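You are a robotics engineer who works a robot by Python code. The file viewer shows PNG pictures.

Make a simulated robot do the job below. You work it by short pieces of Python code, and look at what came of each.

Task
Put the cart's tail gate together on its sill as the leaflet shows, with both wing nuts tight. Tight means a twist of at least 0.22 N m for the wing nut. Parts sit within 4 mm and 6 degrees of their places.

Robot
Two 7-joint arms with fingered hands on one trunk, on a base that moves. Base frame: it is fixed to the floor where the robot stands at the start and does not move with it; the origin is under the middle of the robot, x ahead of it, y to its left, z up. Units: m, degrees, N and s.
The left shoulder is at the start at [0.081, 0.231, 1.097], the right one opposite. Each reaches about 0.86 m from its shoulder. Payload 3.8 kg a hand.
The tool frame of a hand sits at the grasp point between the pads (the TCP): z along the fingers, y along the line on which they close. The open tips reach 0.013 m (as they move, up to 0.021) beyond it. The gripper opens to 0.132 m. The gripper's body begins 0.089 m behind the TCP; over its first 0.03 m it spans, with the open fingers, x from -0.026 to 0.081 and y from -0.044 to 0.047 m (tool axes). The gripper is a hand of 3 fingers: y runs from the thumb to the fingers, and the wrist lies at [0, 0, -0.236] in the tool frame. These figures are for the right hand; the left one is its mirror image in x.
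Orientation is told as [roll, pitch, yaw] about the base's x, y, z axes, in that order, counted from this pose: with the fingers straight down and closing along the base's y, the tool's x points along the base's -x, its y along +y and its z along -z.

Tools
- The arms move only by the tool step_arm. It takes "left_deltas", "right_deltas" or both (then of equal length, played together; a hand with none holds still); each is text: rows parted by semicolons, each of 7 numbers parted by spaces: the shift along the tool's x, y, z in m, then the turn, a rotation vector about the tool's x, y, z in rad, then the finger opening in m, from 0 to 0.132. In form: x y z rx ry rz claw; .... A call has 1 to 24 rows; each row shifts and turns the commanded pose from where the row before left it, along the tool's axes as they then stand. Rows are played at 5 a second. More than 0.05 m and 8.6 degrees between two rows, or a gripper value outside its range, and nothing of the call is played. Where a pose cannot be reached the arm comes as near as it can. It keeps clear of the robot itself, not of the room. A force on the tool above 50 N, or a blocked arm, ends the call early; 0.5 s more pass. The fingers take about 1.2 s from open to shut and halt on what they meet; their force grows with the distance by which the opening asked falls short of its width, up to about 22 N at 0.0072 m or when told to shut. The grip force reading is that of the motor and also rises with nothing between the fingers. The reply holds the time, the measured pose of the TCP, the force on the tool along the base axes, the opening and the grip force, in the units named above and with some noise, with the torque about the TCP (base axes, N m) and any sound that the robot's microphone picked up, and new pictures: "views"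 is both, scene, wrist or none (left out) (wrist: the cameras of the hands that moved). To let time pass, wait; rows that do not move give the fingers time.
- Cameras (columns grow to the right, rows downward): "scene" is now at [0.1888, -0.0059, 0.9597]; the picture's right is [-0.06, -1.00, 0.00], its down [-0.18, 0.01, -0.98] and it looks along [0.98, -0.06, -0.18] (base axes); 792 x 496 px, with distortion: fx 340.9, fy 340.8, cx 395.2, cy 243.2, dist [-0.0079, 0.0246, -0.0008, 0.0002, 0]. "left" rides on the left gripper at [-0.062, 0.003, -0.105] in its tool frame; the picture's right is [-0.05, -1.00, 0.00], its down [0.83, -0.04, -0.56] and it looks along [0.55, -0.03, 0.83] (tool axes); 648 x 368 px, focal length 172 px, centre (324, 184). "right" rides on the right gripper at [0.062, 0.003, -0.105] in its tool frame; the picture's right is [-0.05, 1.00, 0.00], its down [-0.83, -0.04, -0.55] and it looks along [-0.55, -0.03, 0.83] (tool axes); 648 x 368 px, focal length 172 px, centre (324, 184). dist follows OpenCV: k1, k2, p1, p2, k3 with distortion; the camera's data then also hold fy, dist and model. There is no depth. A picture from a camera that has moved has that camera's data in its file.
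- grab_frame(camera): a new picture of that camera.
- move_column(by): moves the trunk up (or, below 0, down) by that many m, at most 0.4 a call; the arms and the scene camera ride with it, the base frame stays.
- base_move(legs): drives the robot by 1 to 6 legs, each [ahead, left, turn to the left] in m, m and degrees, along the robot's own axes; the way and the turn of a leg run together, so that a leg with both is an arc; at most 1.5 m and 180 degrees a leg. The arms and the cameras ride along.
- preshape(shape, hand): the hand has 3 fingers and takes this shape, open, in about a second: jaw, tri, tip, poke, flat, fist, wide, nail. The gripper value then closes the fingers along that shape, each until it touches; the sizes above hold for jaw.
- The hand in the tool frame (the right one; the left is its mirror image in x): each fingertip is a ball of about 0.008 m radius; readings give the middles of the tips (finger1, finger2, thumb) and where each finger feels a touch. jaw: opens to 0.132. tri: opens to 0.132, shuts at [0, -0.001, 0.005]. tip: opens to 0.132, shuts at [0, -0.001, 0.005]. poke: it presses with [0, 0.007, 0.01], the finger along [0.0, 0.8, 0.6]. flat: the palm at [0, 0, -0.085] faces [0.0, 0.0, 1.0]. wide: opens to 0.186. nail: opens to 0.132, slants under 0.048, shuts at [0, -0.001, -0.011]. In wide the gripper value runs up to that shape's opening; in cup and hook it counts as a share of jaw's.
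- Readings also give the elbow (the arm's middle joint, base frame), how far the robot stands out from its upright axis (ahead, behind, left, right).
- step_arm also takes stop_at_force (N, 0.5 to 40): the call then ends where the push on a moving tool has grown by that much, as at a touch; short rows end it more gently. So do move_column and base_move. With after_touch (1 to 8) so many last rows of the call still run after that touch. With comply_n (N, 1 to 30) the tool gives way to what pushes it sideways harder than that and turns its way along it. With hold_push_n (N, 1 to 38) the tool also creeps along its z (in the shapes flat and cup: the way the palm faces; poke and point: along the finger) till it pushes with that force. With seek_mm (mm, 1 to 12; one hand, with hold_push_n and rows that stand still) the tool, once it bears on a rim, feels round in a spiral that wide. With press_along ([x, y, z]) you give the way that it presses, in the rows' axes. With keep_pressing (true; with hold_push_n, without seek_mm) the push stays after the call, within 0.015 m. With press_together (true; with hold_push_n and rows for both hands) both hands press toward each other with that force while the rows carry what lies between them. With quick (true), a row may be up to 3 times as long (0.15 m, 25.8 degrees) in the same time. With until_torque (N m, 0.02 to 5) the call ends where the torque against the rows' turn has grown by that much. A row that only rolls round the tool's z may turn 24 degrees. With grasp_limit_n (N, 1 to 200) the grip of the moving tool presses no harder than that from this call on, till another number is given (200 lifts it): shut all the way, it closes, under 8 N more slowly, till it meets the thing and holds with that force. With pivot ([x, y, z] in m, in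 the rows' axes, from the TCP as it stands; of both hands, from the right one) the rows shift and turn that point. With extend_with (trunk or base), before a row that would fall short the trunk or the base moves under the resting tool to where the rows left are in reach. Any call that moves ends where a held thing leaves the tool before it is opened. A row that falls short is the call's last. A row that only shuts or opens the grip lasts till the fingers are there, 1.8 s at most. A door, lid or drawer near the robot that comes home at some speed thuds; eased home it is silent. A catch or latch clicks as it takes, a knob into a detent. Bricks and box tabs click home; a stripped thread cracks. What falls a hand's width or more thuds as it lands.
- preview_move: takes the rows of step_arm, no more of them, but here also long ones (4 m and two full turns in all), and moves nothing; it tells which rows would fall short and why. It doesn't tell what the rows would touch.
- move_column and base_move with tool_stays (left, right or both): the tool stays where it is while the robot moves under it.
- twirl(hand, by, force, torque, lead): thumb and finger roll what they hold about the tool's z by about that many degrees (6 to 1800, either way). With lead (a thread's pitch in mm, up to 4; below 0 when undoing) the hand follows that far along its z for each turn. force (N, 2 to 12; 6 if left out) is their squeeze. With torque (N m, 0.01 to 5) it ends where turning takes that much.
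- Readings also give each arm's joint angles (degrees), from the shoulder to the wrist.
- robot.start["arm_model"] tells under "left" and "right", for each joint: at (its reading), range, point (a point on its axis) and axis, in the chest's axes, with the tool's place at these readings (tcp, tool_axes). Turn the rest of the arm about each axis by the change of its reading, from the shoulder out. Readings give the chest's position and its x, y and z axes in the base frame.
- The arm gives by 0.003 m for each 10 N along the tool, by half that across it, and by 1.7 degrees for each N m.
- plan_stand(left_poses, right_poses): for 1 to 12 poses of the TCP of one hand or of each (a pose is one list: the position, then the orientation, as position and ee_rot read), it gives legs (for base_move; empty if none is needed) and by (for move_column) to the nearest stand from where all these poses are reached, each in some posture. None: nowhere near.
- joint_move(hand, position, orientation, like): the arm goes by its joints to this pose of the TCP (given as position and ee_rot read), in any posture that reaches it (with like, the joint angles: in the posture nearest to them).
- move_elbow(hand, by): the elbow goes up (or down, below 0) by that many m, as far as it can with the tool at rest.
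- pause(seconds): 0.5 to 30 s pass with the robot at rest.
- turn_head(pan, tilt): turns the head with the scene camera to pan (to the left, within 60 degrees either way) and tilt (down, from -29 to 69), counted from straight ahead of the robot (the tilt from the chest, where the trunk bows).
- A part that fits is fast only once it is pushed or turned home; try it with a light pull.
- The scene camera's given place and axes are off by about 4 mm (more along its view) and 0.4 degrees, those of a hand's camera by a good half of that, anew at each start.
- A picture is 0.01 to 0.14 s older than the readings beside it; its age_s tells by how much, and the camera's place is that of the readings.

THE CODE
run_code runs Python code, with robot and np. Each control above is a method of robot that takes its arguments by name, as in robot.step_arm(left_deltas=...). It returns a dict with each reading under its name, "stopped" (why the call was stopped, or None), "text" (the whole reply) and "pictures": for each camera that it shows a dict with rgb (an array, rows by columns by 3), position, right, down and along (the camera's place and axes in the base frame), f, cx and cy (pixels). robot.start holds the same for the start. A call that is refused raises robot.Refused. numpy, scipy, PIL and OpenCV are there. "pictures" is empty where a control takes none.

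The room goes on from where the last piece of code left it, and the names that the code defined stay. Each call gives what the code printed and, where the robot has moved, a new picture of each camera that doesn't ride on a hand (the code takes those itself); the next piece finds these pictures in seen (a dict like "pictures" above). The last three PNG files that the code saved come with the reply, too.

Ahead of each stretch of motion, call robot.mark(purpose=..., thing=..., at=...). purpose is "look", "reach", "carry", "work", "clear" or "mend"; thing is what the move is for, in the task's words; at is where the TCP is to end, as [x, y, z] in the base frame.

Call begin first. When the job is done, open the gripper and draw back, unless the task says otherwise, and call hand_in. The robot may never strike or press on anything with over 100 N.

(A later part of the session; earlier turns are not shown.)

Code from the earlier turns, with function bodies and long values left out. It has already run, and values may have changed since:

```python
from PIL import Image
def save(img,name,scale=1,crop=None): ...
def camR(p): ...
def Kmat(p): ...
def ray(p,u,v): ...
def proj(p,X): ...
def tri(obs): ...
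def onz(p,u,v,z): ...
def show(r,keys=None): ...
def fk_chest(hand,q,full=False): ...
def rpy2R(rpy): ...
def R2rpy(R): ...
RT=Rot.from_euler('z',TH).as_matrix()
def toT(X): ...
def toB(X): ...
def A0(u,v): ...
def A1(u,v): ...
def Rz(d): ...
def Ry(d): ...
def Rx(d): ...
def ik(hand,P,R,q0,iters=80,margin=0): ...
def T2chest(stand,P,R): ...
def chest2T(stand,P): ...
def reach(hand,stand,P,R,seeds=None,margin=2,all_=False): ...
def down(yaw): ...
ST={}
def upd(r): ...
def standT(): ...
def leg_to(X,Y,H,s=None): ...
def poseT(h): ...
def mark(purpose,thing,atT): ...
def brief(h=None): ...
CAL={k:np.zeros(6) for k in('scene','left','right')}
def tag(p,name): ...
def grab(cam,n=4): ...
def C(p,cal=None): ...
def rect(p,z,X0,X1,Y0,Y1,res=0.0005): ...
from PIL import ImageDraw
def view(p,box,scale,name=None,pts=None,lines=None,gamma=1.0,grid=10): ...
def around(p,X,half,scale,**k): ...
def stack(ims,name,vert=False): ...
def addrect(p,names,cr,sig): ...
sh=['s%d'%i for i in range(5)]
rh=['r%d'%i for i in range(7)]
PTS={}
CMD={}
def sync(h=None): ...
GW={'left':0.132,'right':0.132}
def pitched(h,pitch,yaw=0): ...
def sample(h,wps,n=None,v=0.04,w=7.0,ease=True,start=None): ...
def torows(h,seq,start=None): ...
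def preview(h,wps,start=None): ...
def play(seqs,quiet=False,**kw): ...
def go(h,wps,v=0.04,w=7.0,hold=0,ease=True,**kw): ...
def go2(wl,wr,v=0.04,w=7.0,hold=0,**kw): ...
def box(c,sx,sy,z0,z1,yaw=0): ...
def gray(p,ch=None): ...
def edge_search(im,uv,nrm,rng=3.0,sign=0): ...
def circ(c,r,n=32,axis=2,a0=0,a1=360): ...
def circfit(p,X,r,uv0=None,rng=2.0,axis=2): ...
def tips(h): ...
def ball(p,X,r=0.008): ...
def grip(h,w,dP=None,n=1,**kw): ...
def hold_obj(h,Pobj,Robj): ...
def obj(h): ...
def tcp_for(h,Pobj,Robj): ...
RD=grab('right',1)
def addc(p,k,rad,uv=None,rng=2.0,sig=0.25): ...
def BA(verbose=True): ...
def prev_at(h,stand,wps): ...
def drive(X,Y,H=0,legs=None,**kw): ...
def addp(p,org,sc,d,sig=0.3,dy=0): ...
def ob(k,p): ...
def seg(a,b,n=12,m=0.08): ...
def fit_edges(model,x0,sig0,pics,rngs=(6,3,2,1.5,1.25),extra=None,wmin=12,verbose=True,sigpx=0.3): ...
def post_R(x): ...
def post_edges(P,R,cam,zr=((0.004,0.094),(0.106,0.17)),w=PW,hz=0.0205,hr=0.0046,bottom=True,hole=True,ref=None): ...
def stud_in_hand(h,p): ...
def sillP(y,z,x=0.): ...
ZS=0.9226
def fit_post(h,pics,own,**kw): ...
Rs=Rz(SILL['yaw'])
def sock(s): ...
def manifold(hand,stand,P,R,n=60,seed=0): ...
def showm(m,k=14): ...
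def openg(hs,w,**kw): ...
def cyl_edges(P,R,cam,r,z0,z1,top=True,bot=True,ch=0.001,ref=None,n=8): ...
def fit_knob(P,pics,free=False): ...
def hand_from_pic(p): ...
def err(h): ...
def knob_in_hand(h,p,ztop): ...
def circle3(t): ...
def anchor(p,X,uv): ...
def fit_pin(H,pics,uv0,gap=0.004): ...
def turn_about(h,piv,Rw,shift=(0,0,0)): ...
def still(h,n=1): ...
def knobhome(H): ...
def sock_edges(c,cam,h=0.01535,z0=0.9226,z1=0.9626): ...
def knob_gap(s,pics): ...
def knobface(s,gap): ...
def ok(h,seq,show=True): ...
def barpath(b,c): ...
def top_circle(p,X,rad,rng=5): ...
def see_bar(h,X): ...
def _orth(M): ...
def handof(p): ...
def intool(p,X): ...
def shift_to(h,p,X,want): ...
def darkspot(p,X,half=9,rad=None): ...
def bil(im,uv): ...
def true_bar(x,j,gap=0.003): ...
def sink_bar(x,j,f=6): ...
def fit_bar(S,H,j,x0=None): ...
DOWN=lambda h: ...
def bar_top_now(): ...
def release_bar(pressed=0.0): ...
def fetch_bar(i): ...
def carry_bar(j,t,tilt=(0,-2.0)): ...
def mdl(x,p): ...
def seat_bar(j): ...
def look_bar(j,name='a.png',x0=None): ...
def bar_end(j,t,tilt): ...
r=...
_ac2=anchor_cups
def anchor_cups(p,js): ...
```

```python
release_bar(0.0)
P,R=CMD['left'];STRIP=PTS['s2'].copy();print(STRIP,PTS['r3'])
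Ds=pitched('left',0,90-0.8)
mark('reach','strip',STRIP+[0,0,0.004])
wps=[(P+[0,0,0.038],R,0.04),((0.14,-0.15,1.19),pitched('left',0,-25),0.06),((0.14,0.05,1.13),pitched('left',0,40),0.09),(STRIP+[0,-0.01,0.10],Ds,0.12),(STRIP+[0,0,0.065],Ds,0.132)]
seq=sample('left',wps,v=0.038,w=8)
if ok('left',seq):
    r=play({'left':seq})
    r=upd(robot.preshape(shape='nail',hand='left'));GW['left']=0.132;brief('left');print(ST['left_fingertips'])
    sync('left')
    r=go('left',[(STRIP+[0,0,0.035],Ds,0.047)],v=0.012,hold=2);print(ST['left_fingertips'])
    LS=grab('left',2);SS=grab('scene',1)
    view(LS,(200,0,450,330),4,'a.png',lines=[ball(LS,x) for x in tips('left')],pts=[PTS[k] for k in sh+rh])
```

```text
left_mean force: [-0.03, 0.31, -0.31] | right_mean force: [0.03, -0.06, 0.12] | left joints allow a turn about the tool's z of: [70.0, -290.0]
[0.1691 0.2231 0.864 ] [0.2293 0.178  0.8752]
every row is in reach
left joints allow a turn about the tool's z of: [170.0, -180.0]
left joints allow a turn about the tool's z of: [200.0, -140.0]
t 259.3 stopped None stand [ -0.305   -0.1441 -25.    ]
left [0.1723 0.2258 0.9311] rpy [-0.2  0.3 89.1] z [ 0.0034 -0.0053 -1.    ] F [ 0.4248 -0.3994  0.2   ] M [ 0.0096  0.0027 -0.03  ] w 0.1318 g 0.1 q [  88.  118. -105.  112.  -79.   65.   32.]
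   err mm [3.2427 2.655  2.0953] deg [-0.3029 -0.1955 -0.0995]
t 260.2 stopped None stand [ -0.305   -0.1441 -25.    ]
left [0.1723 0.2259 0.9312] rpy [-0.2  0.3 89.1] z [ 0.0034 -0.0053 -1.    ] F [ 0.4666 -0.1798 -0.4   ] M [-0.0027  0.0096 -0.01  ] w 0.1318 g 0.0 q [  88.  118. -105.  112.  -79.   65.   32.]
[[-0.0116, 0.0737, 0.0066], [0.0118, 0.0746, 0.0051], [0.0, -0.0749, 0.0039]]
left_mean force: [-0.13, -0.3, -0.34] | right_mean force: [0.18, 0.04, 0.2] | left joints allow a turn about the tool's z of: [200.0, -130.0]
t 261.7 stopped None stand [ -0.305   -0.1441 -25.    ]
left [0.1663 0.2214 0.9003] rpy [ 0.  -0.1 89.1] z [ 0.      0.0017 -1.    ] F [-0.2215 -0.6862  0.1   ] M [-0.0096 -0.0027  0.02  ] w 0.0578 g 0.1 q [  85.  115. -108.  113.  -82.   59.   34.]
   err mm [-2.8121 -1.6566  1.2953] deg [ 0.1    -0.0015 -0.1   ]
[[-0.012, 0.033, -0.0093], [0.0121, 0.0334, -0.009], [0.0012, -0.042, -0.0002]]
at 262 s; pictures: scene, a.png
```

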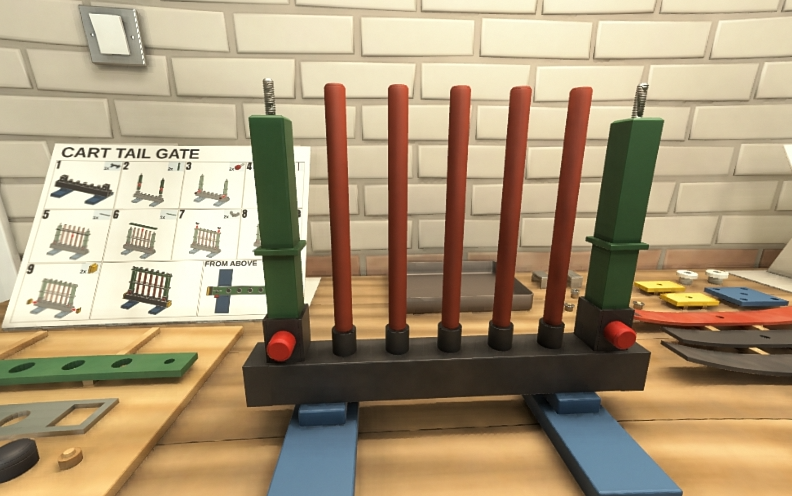

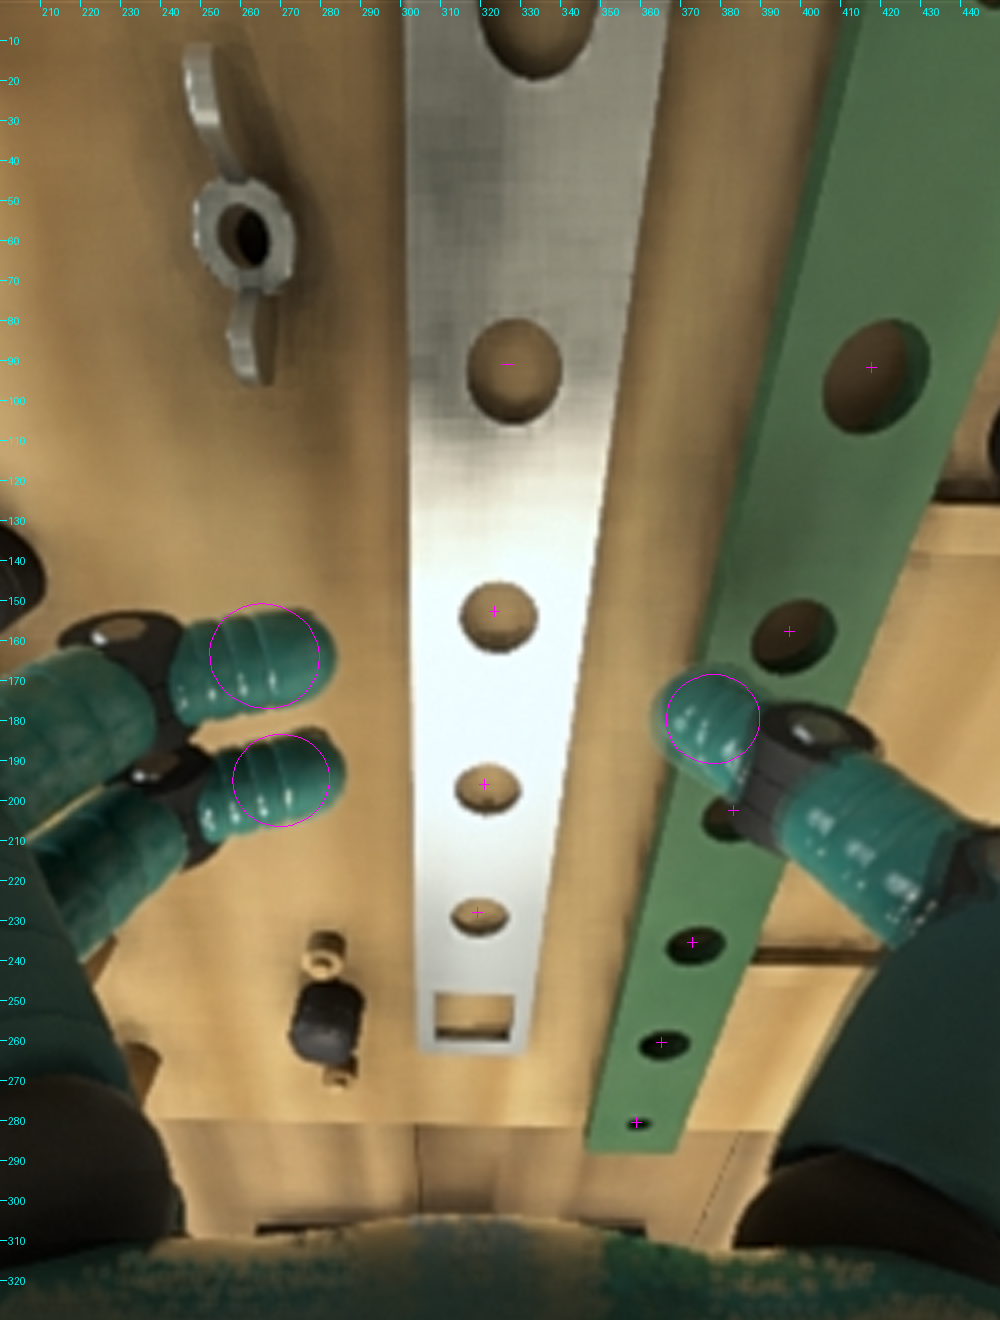

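```python
r=play(still('left',3));print(ST['left_fingertips'])
LS=grab('left',3)
def plate_edges(P,R,L,W,hy,hr,sq=None,ys=None,p=None):
    "top face of a plate, length along local y"
    E=[];ys=ys or (-L/2+0.003,L/2-0.003)
    for s in(-1,1): E.append(seg([s*W/2,ys[0],0],[s*W/2,ys[1],0],50,0))
    for y,rr in zip(hy,hr): E.append(circ([0,y,0],rr,16))
    for y in (sq or []):
        q=np.array([[-1,-1],[1,-1],[1,1],[-1,1],[-1,-1]])*SQ/2+[0,y]
        E+=[seg([*q[i],0],[*q[i+1],0],6,.2) for i in range(4)]
    return [e@R.T+P for e in E]
SQ=0.027
def mdl(x,p):
    global SQ
    SQ=x[7];P,R=x[:3],Rz(x[3]);E=plate_edges(P,R,0.333,x[4],[0.048,0,-0.048,-0.096],[x[5]]*4,[-x[6]],(-0.16,0.08))
    return E+[seg([-0.015,-x[8],0],[0.015,-x[8],0])@R.T+P]
x,sd=fit_edges(mdl,np.r_[STRIP,-0.8,0.037,0.0088,0.1455,0.027,0.1665],[.003,.003,.003,1,.002,.001,.002,.001,.003],[LS],rngs=(6,4,3,2));print(x,sd)
print(intool(LS,x[:3]))
view(LS,(220,60,440,280),5,'a.png',lines=[ball(LS,t) for t in tips('left')]+mdl(x,LS))
```

```text
left_mean force: [0.02, -0.29, 0.16] | right_mean force: [0.07, -0.01, -0.13] | left joints allow a turn about the tool's z of: [200.0, -130.0]
t 262.7 stopped None stand [ -0.305   -0.1441 -25.    ]
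left [0.1663 0.2215 0.9004] rpy [ 0.  -0.1 89.1] z [ 0.      0.0017 -1.    ] F [ 0.2596 -0.5501  0.8   ] M [-0.0439  0.0084  0.02  ] w 0.0485 g 0.0 q [  85.  115. -108.  113.  -82.   59.   34.]
   err mm [-2.8393 -1.5603  1.3953] deg [ 0.1    -0.0015 -0.1   ]
[[-0.0122, 0.032, -0.0117], [0.0118, 0.0326, -0.0109], [-0.0007, -0.0334, -0.0114]]
   left 200 of 200 med 0.14
[ 0.1701  0.2216  0.864  -0.9689  0.0384  0.0086  0.1454  0.0264  0.1584] [0.     0.0001 0.0002 0.0257 0.0001 0.     0.0003 0.0003 0.0003]
[ 0.0006 -0.0026  0.0348]
at 263 s; pictures: scene, a.png
```

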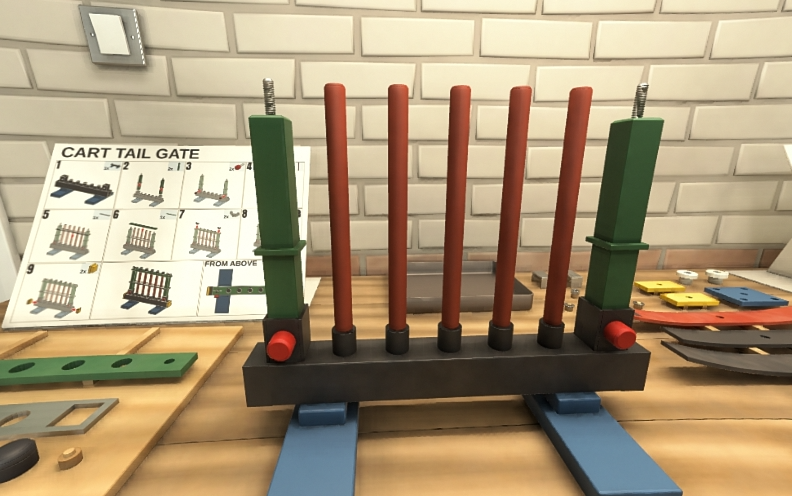

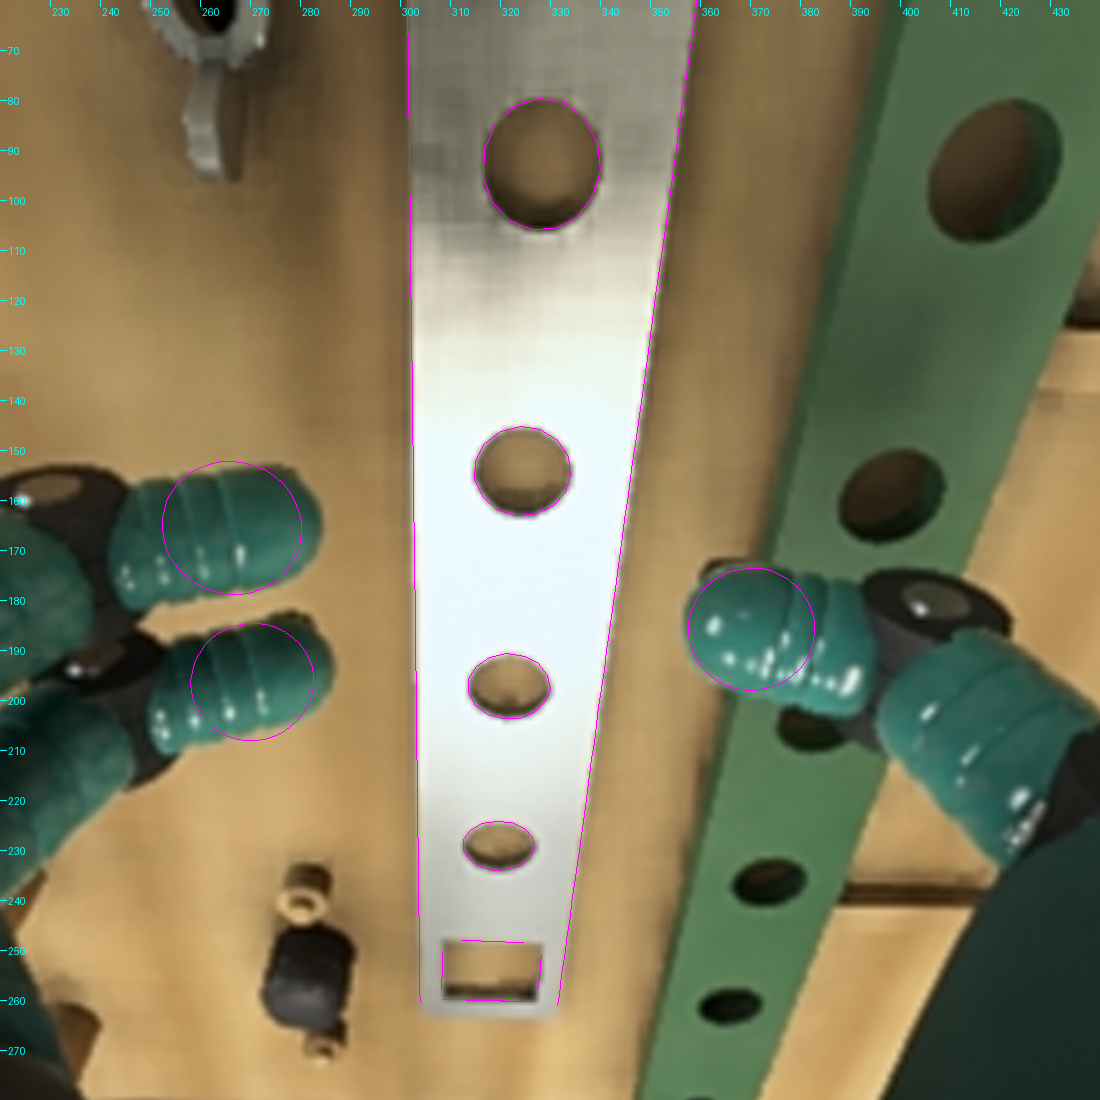

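```python
STRIP=x[:3].copy();SYAW=x[3];SW=0.038;SQ=0.0264
def rectview(p,z,X0,X1,Y0,Y1,res=0.0004,step=0.02):
    im=Image.fromarray(rect(p,z,X0,X1,Y0,Y1,res));d=ImageDraw.Draw(im)
    for X in np.arange(np.ceil(X0/step)*step,X1,step): d.line([(0,(X1-X)/res),(8,(X1-X)/res)],fill=(0,255,255));d.text((10,(X1-X)/res-5),'%.2f'%X,fill=(0,255,255))
    for Y in np.arange(np.ceil(Y0/step)*step,Y1,step): d.line([((Y1-Y)/res,0),((Y1-Y)/res,8)],fill=(0,255,255));d.text(((Y1-Y)/res-10,10),'%.2f'%Y,fill=(0,255,255))
    return np.array(im)
stack([rectview(RD,0.872,0.0,0.34,0.0,0.42)],'a.png')
stack([rectview(LS,0.869,0.04,0.30,0.12,0.32,0.0003)],'b.png')
```

```text
at 263 s; pictures: a.png, b.png
```

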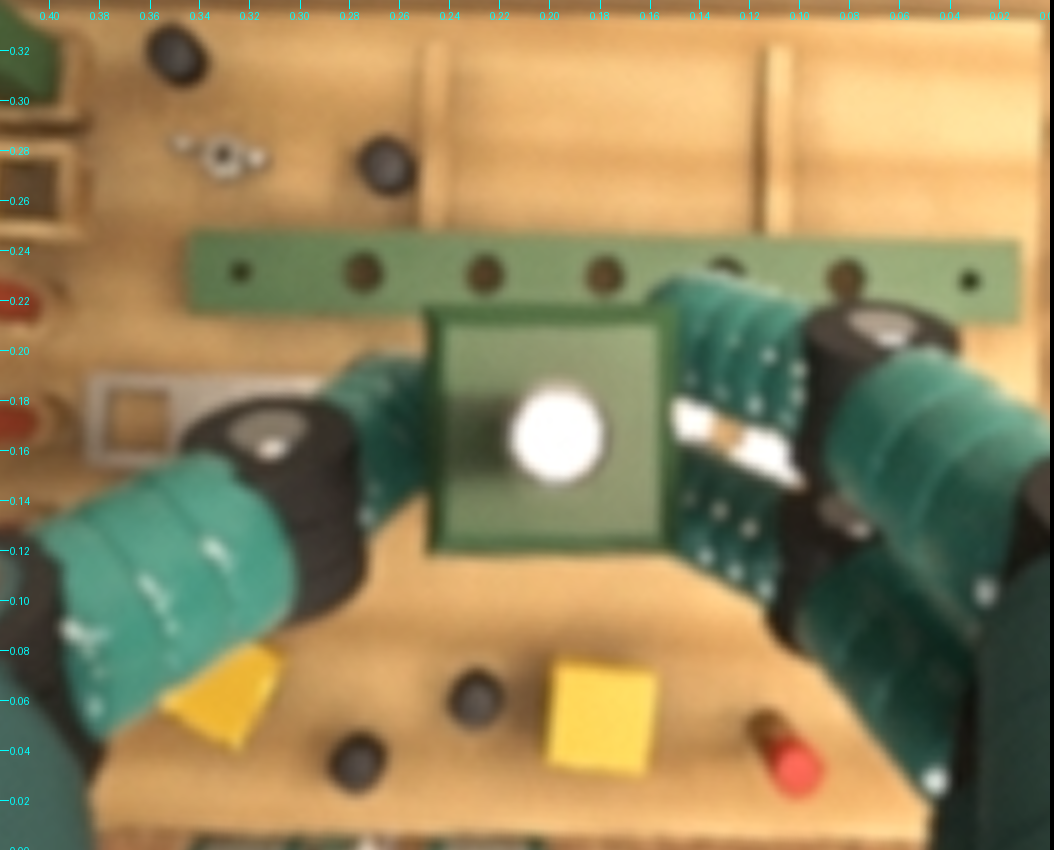

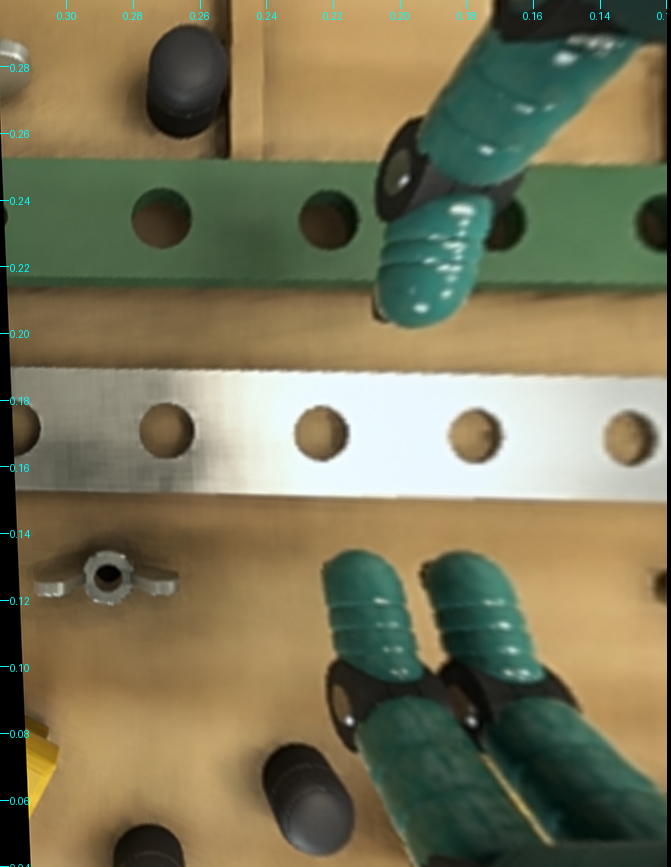

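```python
Ds=pitched('left',0,90+SYAW)
mark('reach','strip',STRIP+[-0.016,0,0])
P,R=CMD['left'];d=shift_to('left',LS,STRIP,(0,-0.016,0.012))
r=go('left',[(P+d,Ds,0.02)],v=0.008,hold=3);print(ST['left_fingertips'])
LS2=grab('left',2)
def fit_strip(p,x0,free6=False):
    def mdl(x,p):
        P,R=x[:3],Rx(x[3])@Ry(x[4])@Rz(x[5]);return plate_edges(P,R,0.333,SW,[0.048,0,-0.048,-0.096],[0.00865]*4,[-0.1455],(-0.155,0.075))
    x,sd=fit_edges(mdl,x0,[.005,.005,.003]+([2,2,2] if free6 else [.05,.05,2]),[p],rngs=(8,6,4,3,2),verbose=False);return x,mdl(x,p)
x,L=fit_strip(LS2,np.r_[STRIP,0,0,SYAW]);print(x,intool(LS2,x[:3]))
view(LS2,(250,100,420,240),7,'a.png',lines=[ball(LS2,t) for t in tips('left')]+L)
```

```text
left_mean force: [0.0, 0.05, -0.25] | right_mean force: [0.06, 0.05, 0.18] | left joints allow a turn about the tool's z of: [210.0, -130.0]
t 265.0 stopped None stand [ -0.305   -0.1441 -25.    ]
left [0.1529 0.2215 0.8776] rpy [-0.1 -0.1 89.1] z [ 0.0018  0.0017 -1.    ] F [ 0.2596 -0.5501  0.6   ] M [-0.0247  0.0138  0.04  ] w 0.0195 g 0.0 q [  82.  115. -109.  115.  -85.   54.   37.]
   err mm [-2.9092 -1.2341  1.4729] deg [ 0.0984 -0.1016  0.0689]
[[-0.0122, 0.0175, -0.0116], [0.0126, 0.0172, -0.0114], [0.0002, -0.0192, -0.0116]]
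[ 0.1701  0.2204  0.8657  0.0316 -0.0067 -0.9509] [-0.0009 -0.0168  0.0115]
at 265 s; pictures: scene, a.png
```

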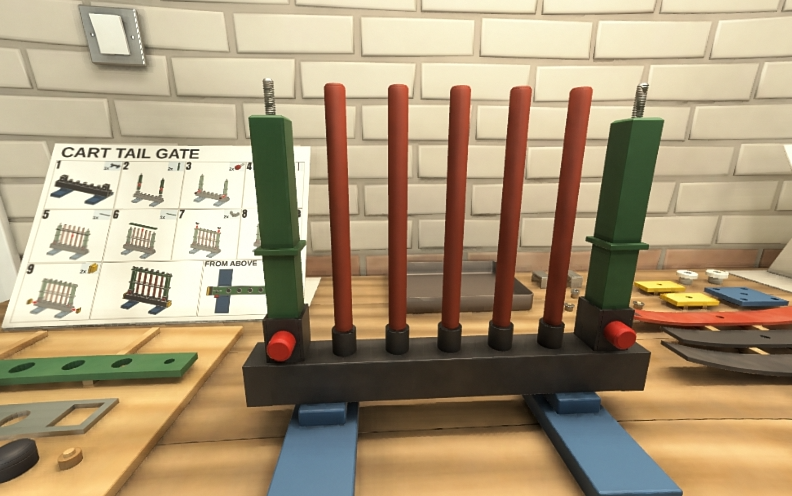

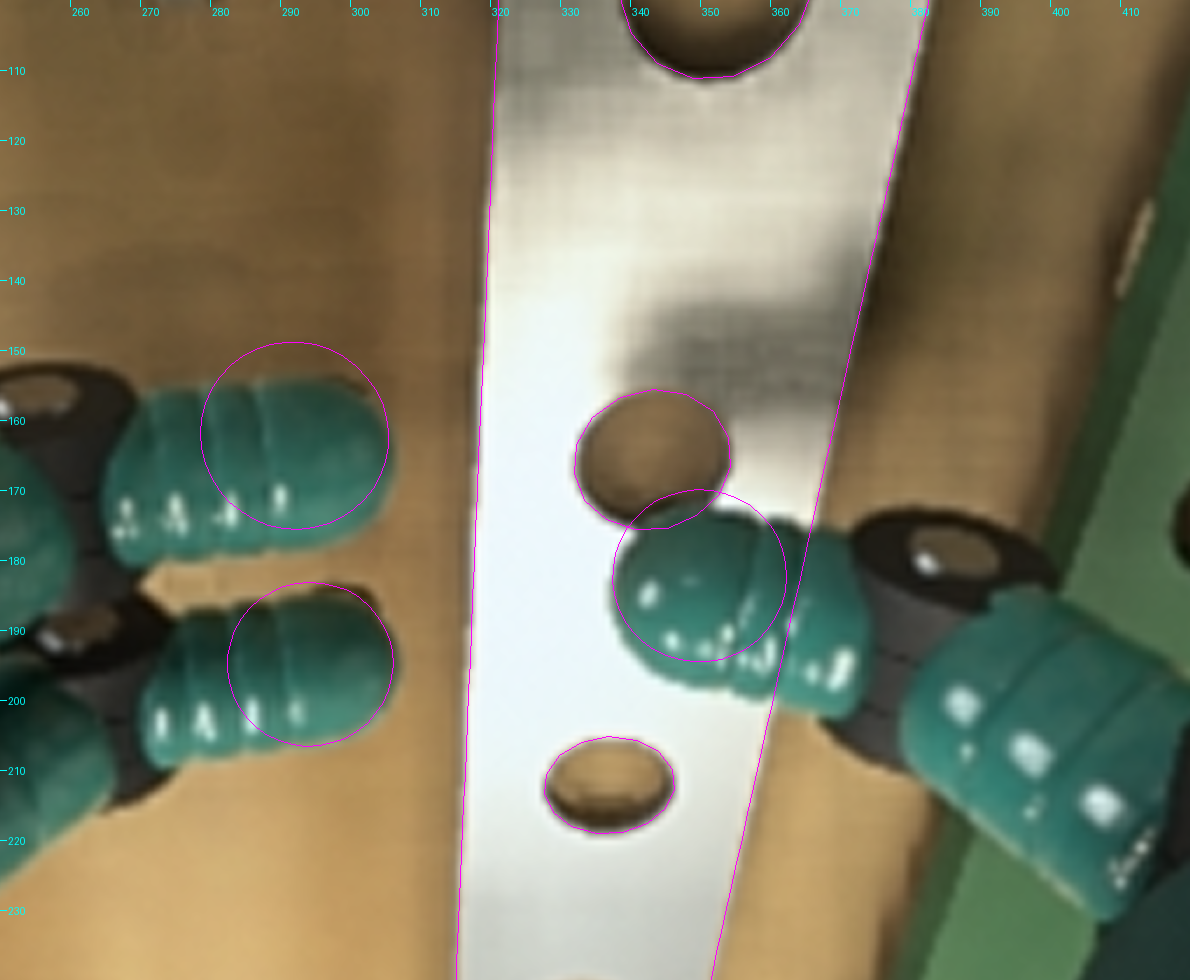

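```python
CAL['left'][1]-=0.0018
x,L=fit_strip(LS2,np.r_[STRIP,0,0,SYAW]);print(x,intool(LS2,x[:3]))
d=shift_to('left',LS2,x[:3],(0,-0.0165,0));P,R=CMD['left'];print(d)
mark('work','strip',P+[-0.015,0,-0.016])
Q=P+[d[0],d[1],0]
r=play({'left':[(Q+[0,0,-s],R,0.02) for s in np.arange(0.002,0.0241,0.002)]},stop_at_force=3)
print(r.get('left_touch'))
LS3=grab('left',2);x,L=fit_strip(LS3,x);print(x,intool(LS3,x[:3]))
view(LS3,(250,100,420,240),7,'a.png',lines=L)
```

```text
[ 0.17    0.2218  0.8647  0.0329 -0.0068 -0.9512] [-0.0024 -0.0167  0.0125]
[ 0.0003  0.0025 -0.0125]
left_touch: [-, -, [0.0003, -0.0258, -0.0046]] | left joints allow a turn about the tool's z of: [200.0, -130.0] | stopped in row 10 (left hand): the force on the tool changed by as much as was asked; the commanded pose now lies on the row's line, as far along as the tool got
t 267.5 stopped stopped in row 10 (left hand): the force on the tool changed by as much as was asked; the commanded pose now lies on the row's line, as far along as the tool got stand [ -0.305   -0.1441 -25.    ]
left [0.1533 0.2246 0.8628] rpy [-0.1 -0.1 89.1] z [ 0.0018  0.0017 -1.    ] F [ 1.0003 -0.9641  1.3   ] M [-0.0165 -0.0151 -0.07  ] w 0.0195 g 0.1 q [  80.  114. -110.  114.  -85.   51.   37.]
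   err mm [0. 0. 0.] deg [0. 0. 0.]
[None, None, [0.0003, -0.0258, -0.0046]]
[ 0.1691  0.2228  0.8628  0.1039 -0.0209 -1.0406] [ 0.0012 -0.0173 -0.0017]
at 267 s; pictures: scene, a.png
```

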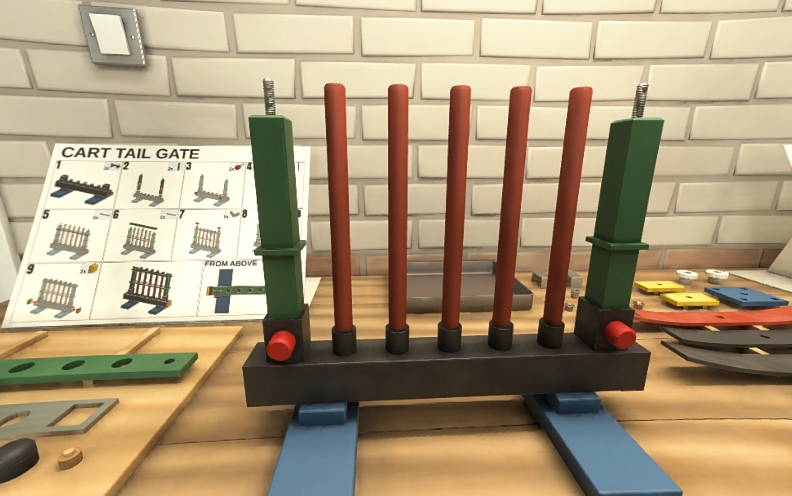

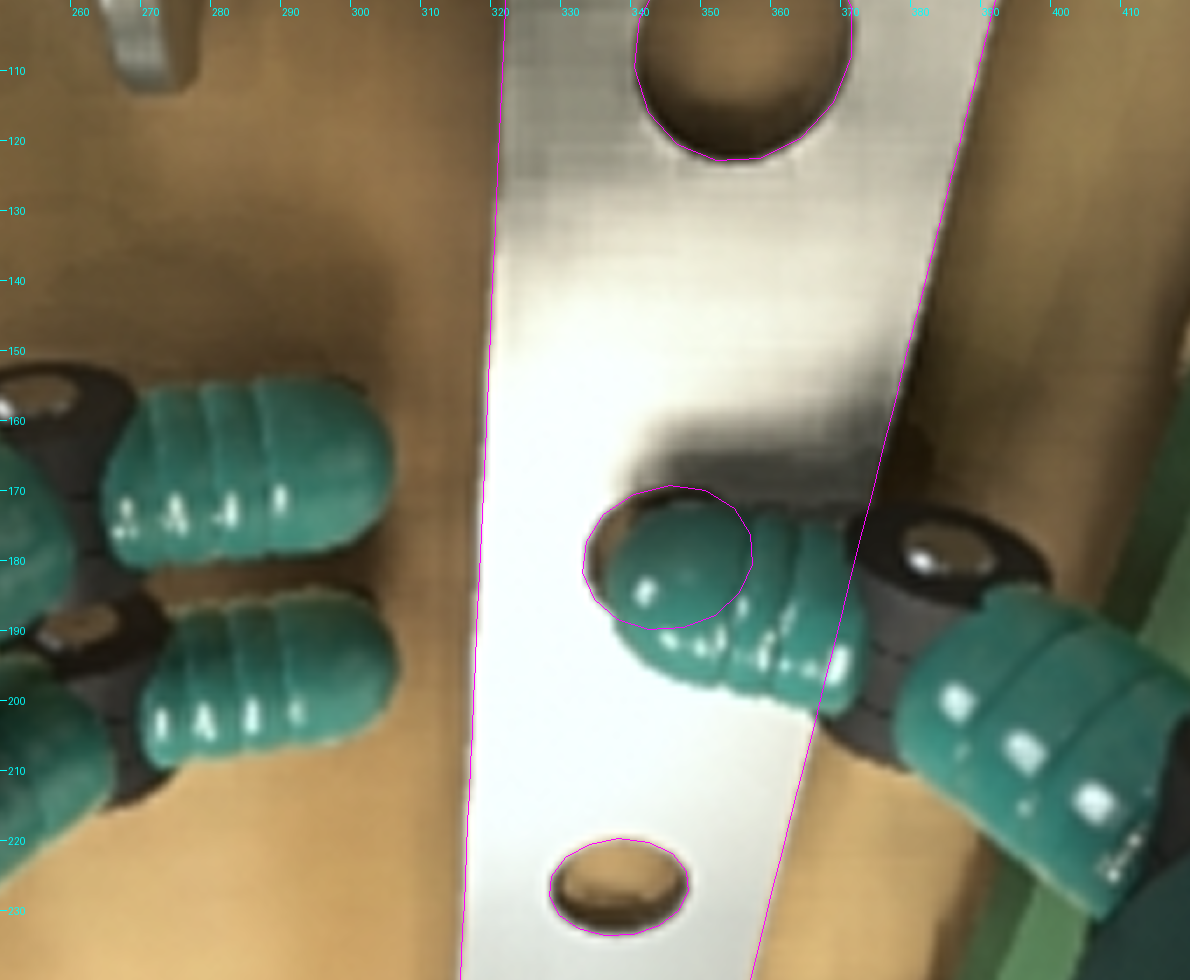

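```python
P,R=CMD['left'];dirx=Rz(SYAW)@np.array([-1.,0,0])
r=play({'left':[(P+dirx*s,R,0.02) for s in np.arange(0.002,0.0151,0.0026)]+[(P+dirx*0.015,R,0.02)]},hold_push_n=2.5)
LS3=grab('left',2);x,L=fit_strip(LS3,np.r_[x[0]-0.012,x[1:]]);print(x,intool(LS3,x[:3]))
view(LS3,(200,0,450,280),4,'a.png',lines=L)
```

```text
left_touch: [-, -, [-0.0003, -0.0124, -0.0054]] | left joints allow a turn about the tool's z of: [210.0, -130.0]
t 269.3 stopped None stand [ -0.305   -0.1441 -25.    ]
left [0.1382 0.2249 0.8626] rpy [ 0.3 -0.3 89.1] z [-0.0052  0.0053 -1.    ] F [ 1.249 -0.374  1.2  ] M [-0.0015 -0.0316 -0.02  ] w 0.0198 g 0.0 q [  80.  115. -110.  117.  -86.   51.   38.]
   err mm [0. 0. 0.] deg [0. 0. 0.]
[ 0.1592  0.2228  0.8641  0.1587 -0.0344 -0.9162] [ 0.0014 -0.0219 -0.0031]
at 269 s; pictures: scene, a.png
```

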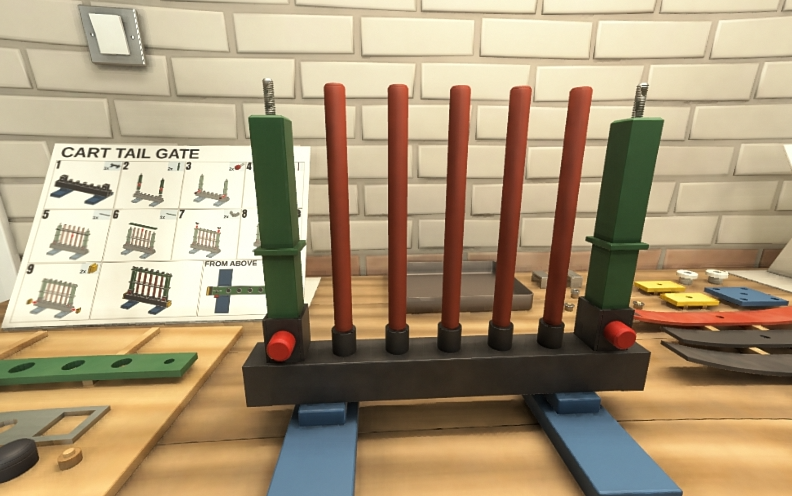

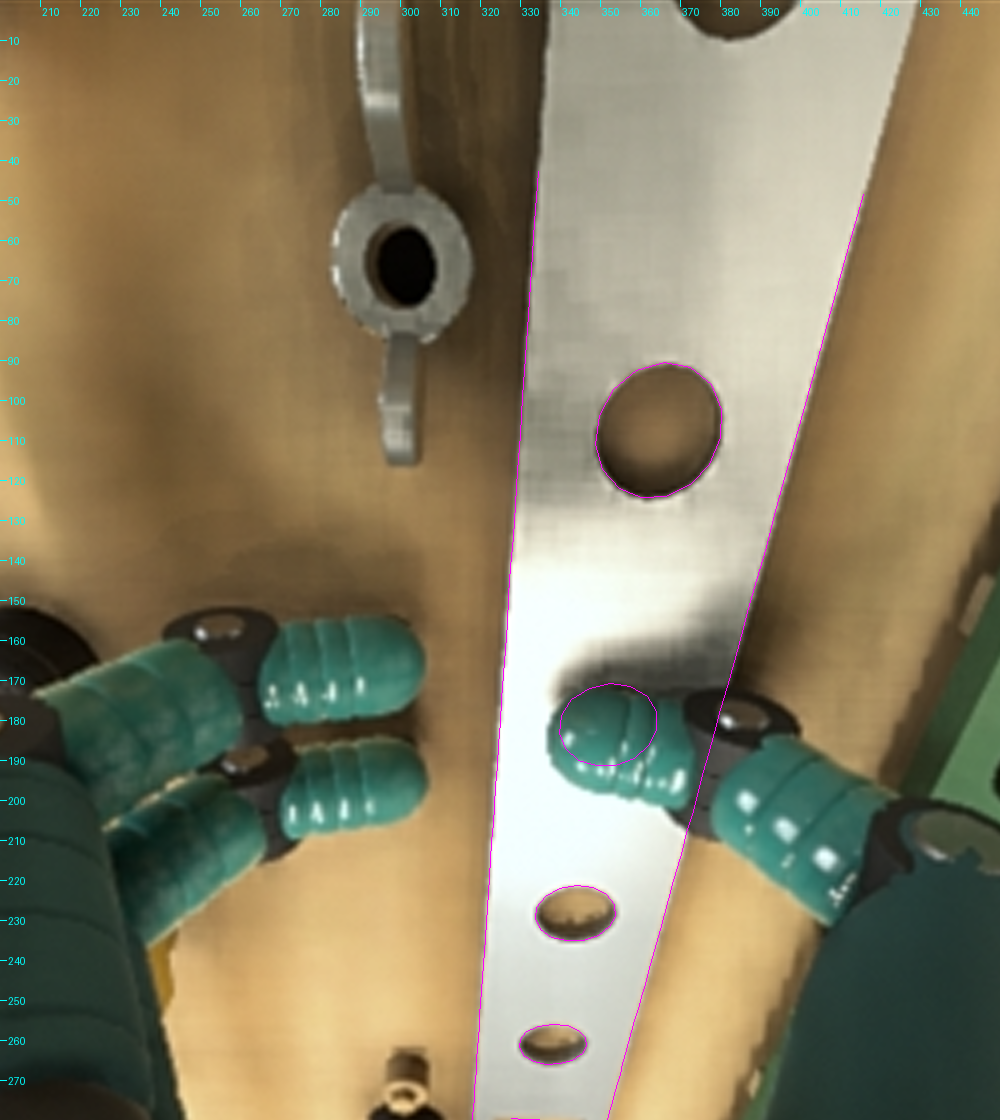

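```python
P,R=CMD['left']
r=play({'left':[(P+dirx*s,R,0.02) for s in (0.002,0.0035,0.0035)]},hold_push_n=2.5,quiet=True)
LS3=grab('left',2);x,L=fit_strip(LS3,np.r_[x[0]-0.003,x[1:]]);print(x,intool(LS3,x[:3]))
Ds=pitched('left',0,90+x[5])
d=shift_to('left',LS3,x[:3],(0.0,-0.0012,0.0));P,R=CMD['left'];print(d)
mark('reach','strip',P+[d[0],d[1],-0.003])
r=play({'left':[(P+[0.001,0,0.007],R,0.02),(P+[0.005,0,0.012],R,0.024),(P+[d[0]*0.6,d[1],0.012],Ds,0.036)]+[(P+[d[0],d[1],0.011],Ds,0.045)]*4});print(ST['left_fingertips'])
LS4=grab('left',2);x,L=fit_strip(LS4,x);print(x,intool(LS4,x[:3]))
view(LS4,(220,100,440,240),5,'a.png',lines=L+[ball(LS4,t) for t in tips('left')])
```

```text
left_touch: [-, -, [-0.0004, -0.0133, -0.0056]] | left joints allow a turn about the tool's z of: [210.0, -130.0]
[ 0.1575  0.2234  0.8638  0.1947 -0.049  -0.7988] [ 0.0014 -0.0218 -0.003 ]
[ 0.0205 -0.0016  0.003 ]
left_mean force: [0.23, 0.04, -0.03] | right_mean force: [-0.08, -0.05, -0.04] | left joints allow a turn about the tool's z of: [200.0, -130.0]
t 272.3 stopped None stand [ -0.305   -0.1441 -25.    ]
left [0.1544 0.2224 0.8712] rpy [ 0.   0.2 89.2] z [-0.     -0.0035 -1.    ] F [ 0.7698  0.2178 -0.6   ] M [-0.0289 -0.0082 -0.03  ] w 0.0425 g 0.1 q [  80.  114. -108.  114.  -84.   53.   36.]
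   err mm [-1.9097 -2.1353 -0.9   ] deg [-0.2     0.0028 -0.0012]
[[-0.0121, 0.0301, -0.0102], [0.0116, 0.0303, -0.011], [-0.0001, -0.0322, -0.0126]]
[ 0.1572  0.2233  0.8656  0.2082 -0.0489 -0.8964] [-0.0008 -0.0028  0.007 ]
at 272 s; pictures: scene, a.png
```

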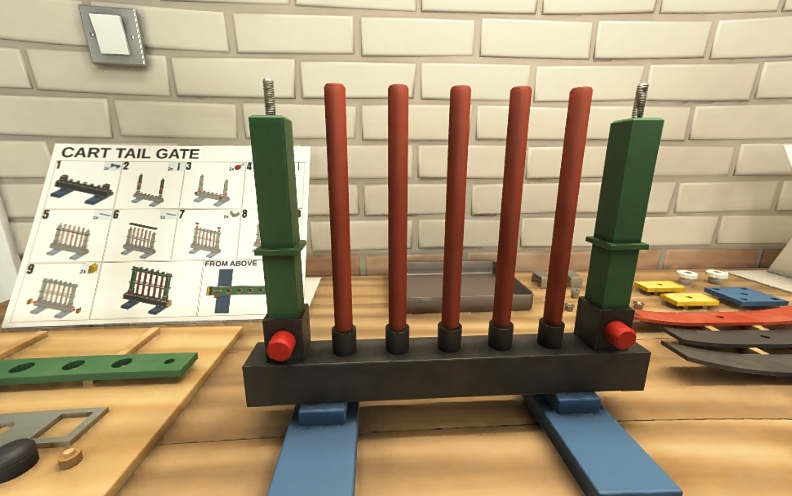

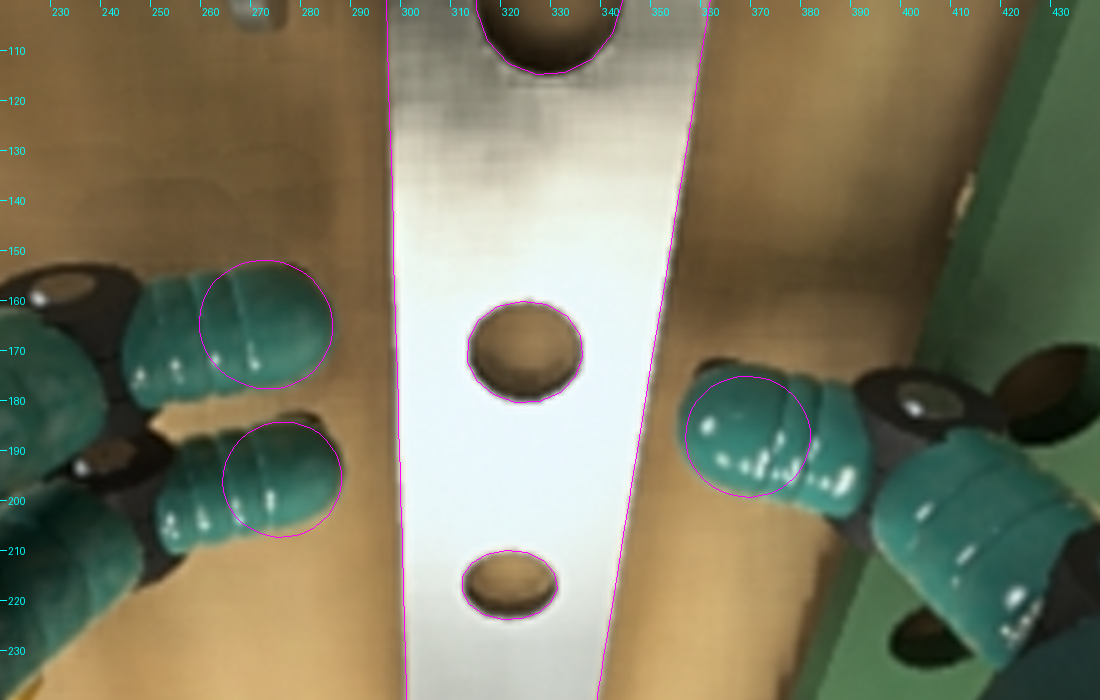

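```python
P,R=CMD['left'];SYAW=x[5];STRIP=x[:3].copy()
r=play({'left':[(P+[0,0,-s],R,0.045) for s in np.arange(0.002,0.0181,0.002)]},stop_at_force=3)
print(r.get('left_touch'))
if ST['stopped'] and poseT('left')[0][2]<0.8625:
    mark('work','strip',CMD['left'][0])
    r=play({'left':[(CMD['left'][0],CMD['left'][1],0.045)]*2},hold_push_n=3,quiet=True)
    r=play({'left':[(CMD['left'][0],CMD['left'][1],0.0)]*5},hold_push_n=3,grasp_limit_n=6)
    print(ST['left_fingertips'],r.get('left_touch'))
LS4=grab('left',2);x,L=fit_strip(LS4,x,True);print(x,intool(LS4,x[:3]))
view(LS4,(220,100,440,240),5,'a.png',lines=L)
```

```text
left joints allow a turn about the tool's z of: [200.0, -130.0] | stopped in row 5 (left hand): the force on the tool changed by as much as was asked; the commanded pose now lies on the row's line, as far along as the tool got
t 273.7 stopped stopped in row 5 (left hand): the force on the tool changed by as much as was asked; the commanded pose now lies on the row's line, as far along as the tool got stand [ -0.3049  -0.1441 -25.    ]
left [0.1556 0.2227 0.8682] rpy [-0.1  0.2 89.2] z [ 0.0017 -0.0035 -1.    ] F [-0.3159  0.0145 -0.4   ] M [-0.0178  0.0261  0.    ] w 0.0425 g 0.1 q [  80.  114. -108.  114.  -84.   52.   36.]
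   err mm [0. 0. 0.] deg [0. 0. 0.]
None
[ 0.1573  0.2236  0.8654  0.1463 -0.3942 -0.9122] [-0.0011 -0.0021  0.0037]
at 274 s; pictures: scene, a.png
```

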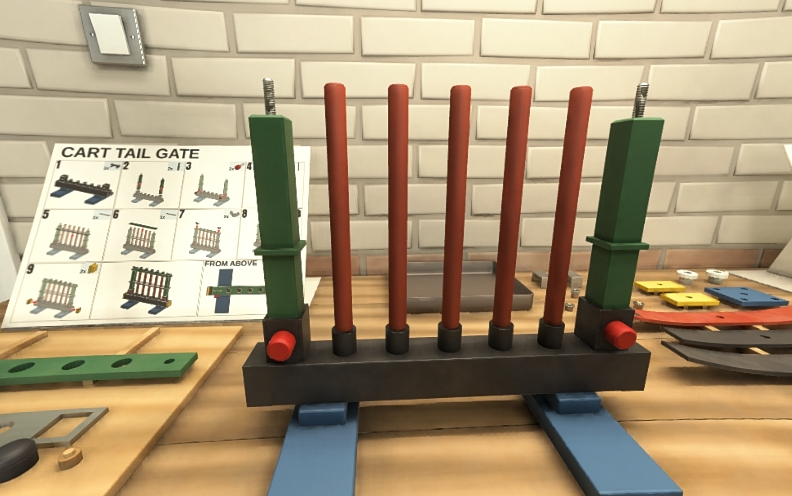

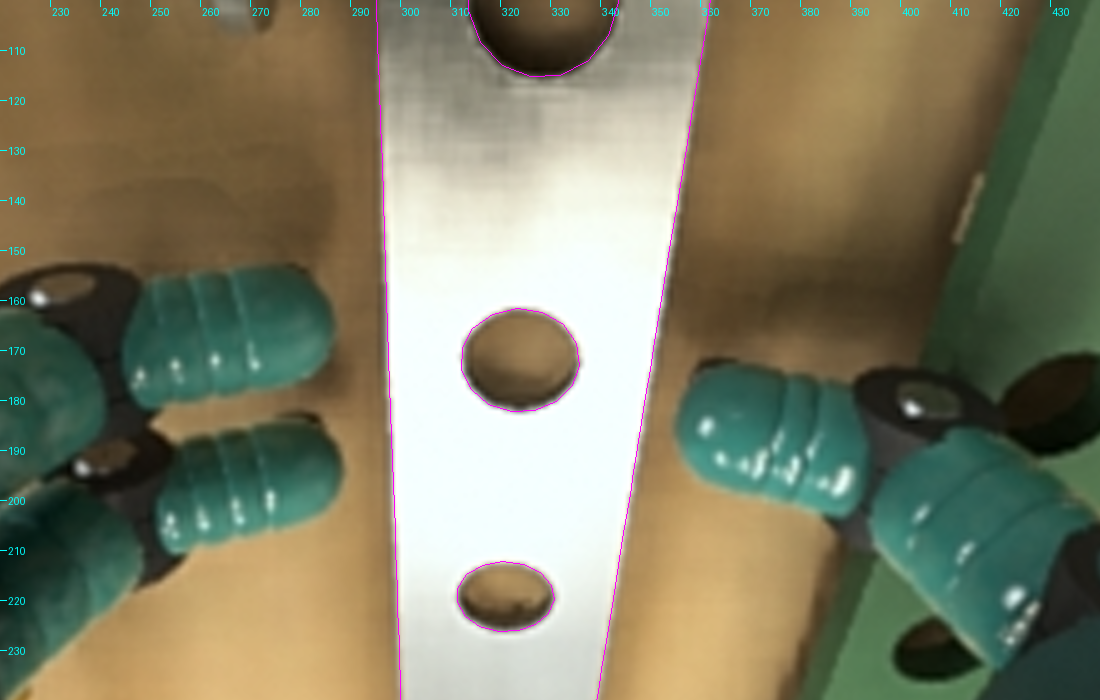

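```python
mark('look','strip',CMD['left'][0])
r=upd(robot.turn_head(pan=55,tilt=22))
SS=grab('scene',4)
around(SS,STRIP+[0.01,0,0.01],(70,45),9,name='b.png',lines=[ball(SS,t) for t in tips('left')],gamma=.8)
print(tips('left'))
```

```text
[[0.1256 0.2351 0.8784]
 [0.1251 0.2114 0.8792]
 [0.1878 0.2223 0.8808]]
at 275 s; pictures: scene, b.png
```

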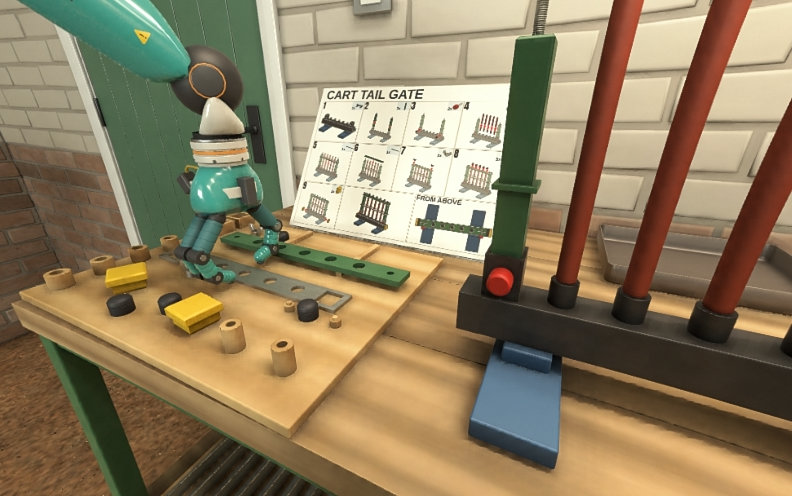

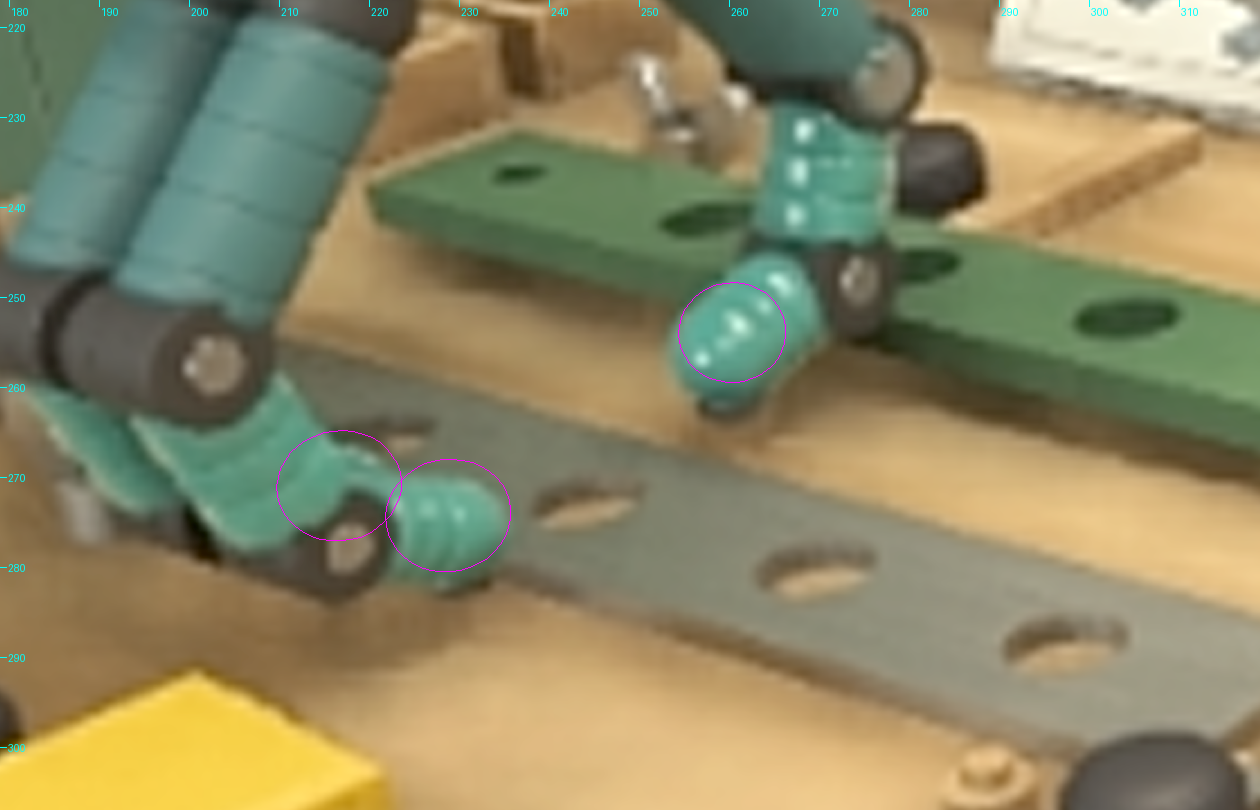

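```python
def ony(p,u,v,Y):
    o,d=ray(C(p),u,v);return o+d*(Y-o[1])/d[1]
P,R=handof(LS4);print(P)
print('knuckle (hand cam)',ony(LS4,405.5,180,P[1]+0.0095),'scene',ony(SS,274.3,248,P[1]-0.0095))
print('rail edge',onz(C(LS4),416.5,140,0.8765),onz(C(SS),300,259.3,0.8752))
print('nail',ony(LS4,359.5,172.5,P[1]+0.006),ony(SS,259,263,P[1]))
print('strip back edge',onz(C(LS4),351,170,0.8655),onz(C(SS),270,270,0.864))
view(LS4,(340,130,440,220),10,'a.png',gamma=.7)
```

```text
[0.1552 0.2226 0.8692]
knuckle (hand cam) [0.2063 0.2321 0.8859] scene [0.2063 0.2131 0.8849]
rail edge [0.2099 0.2538 0.8765] [0.2083 0.1676 0.8752]
nail [0.1812 0.2286 0.8725] [0.183  0.2226 0.8683]
strip back edge [0.1766 0.2264 0.8655] [0.1796 0.1985 0.864 ]
at 275 s; pictures: a.png
```

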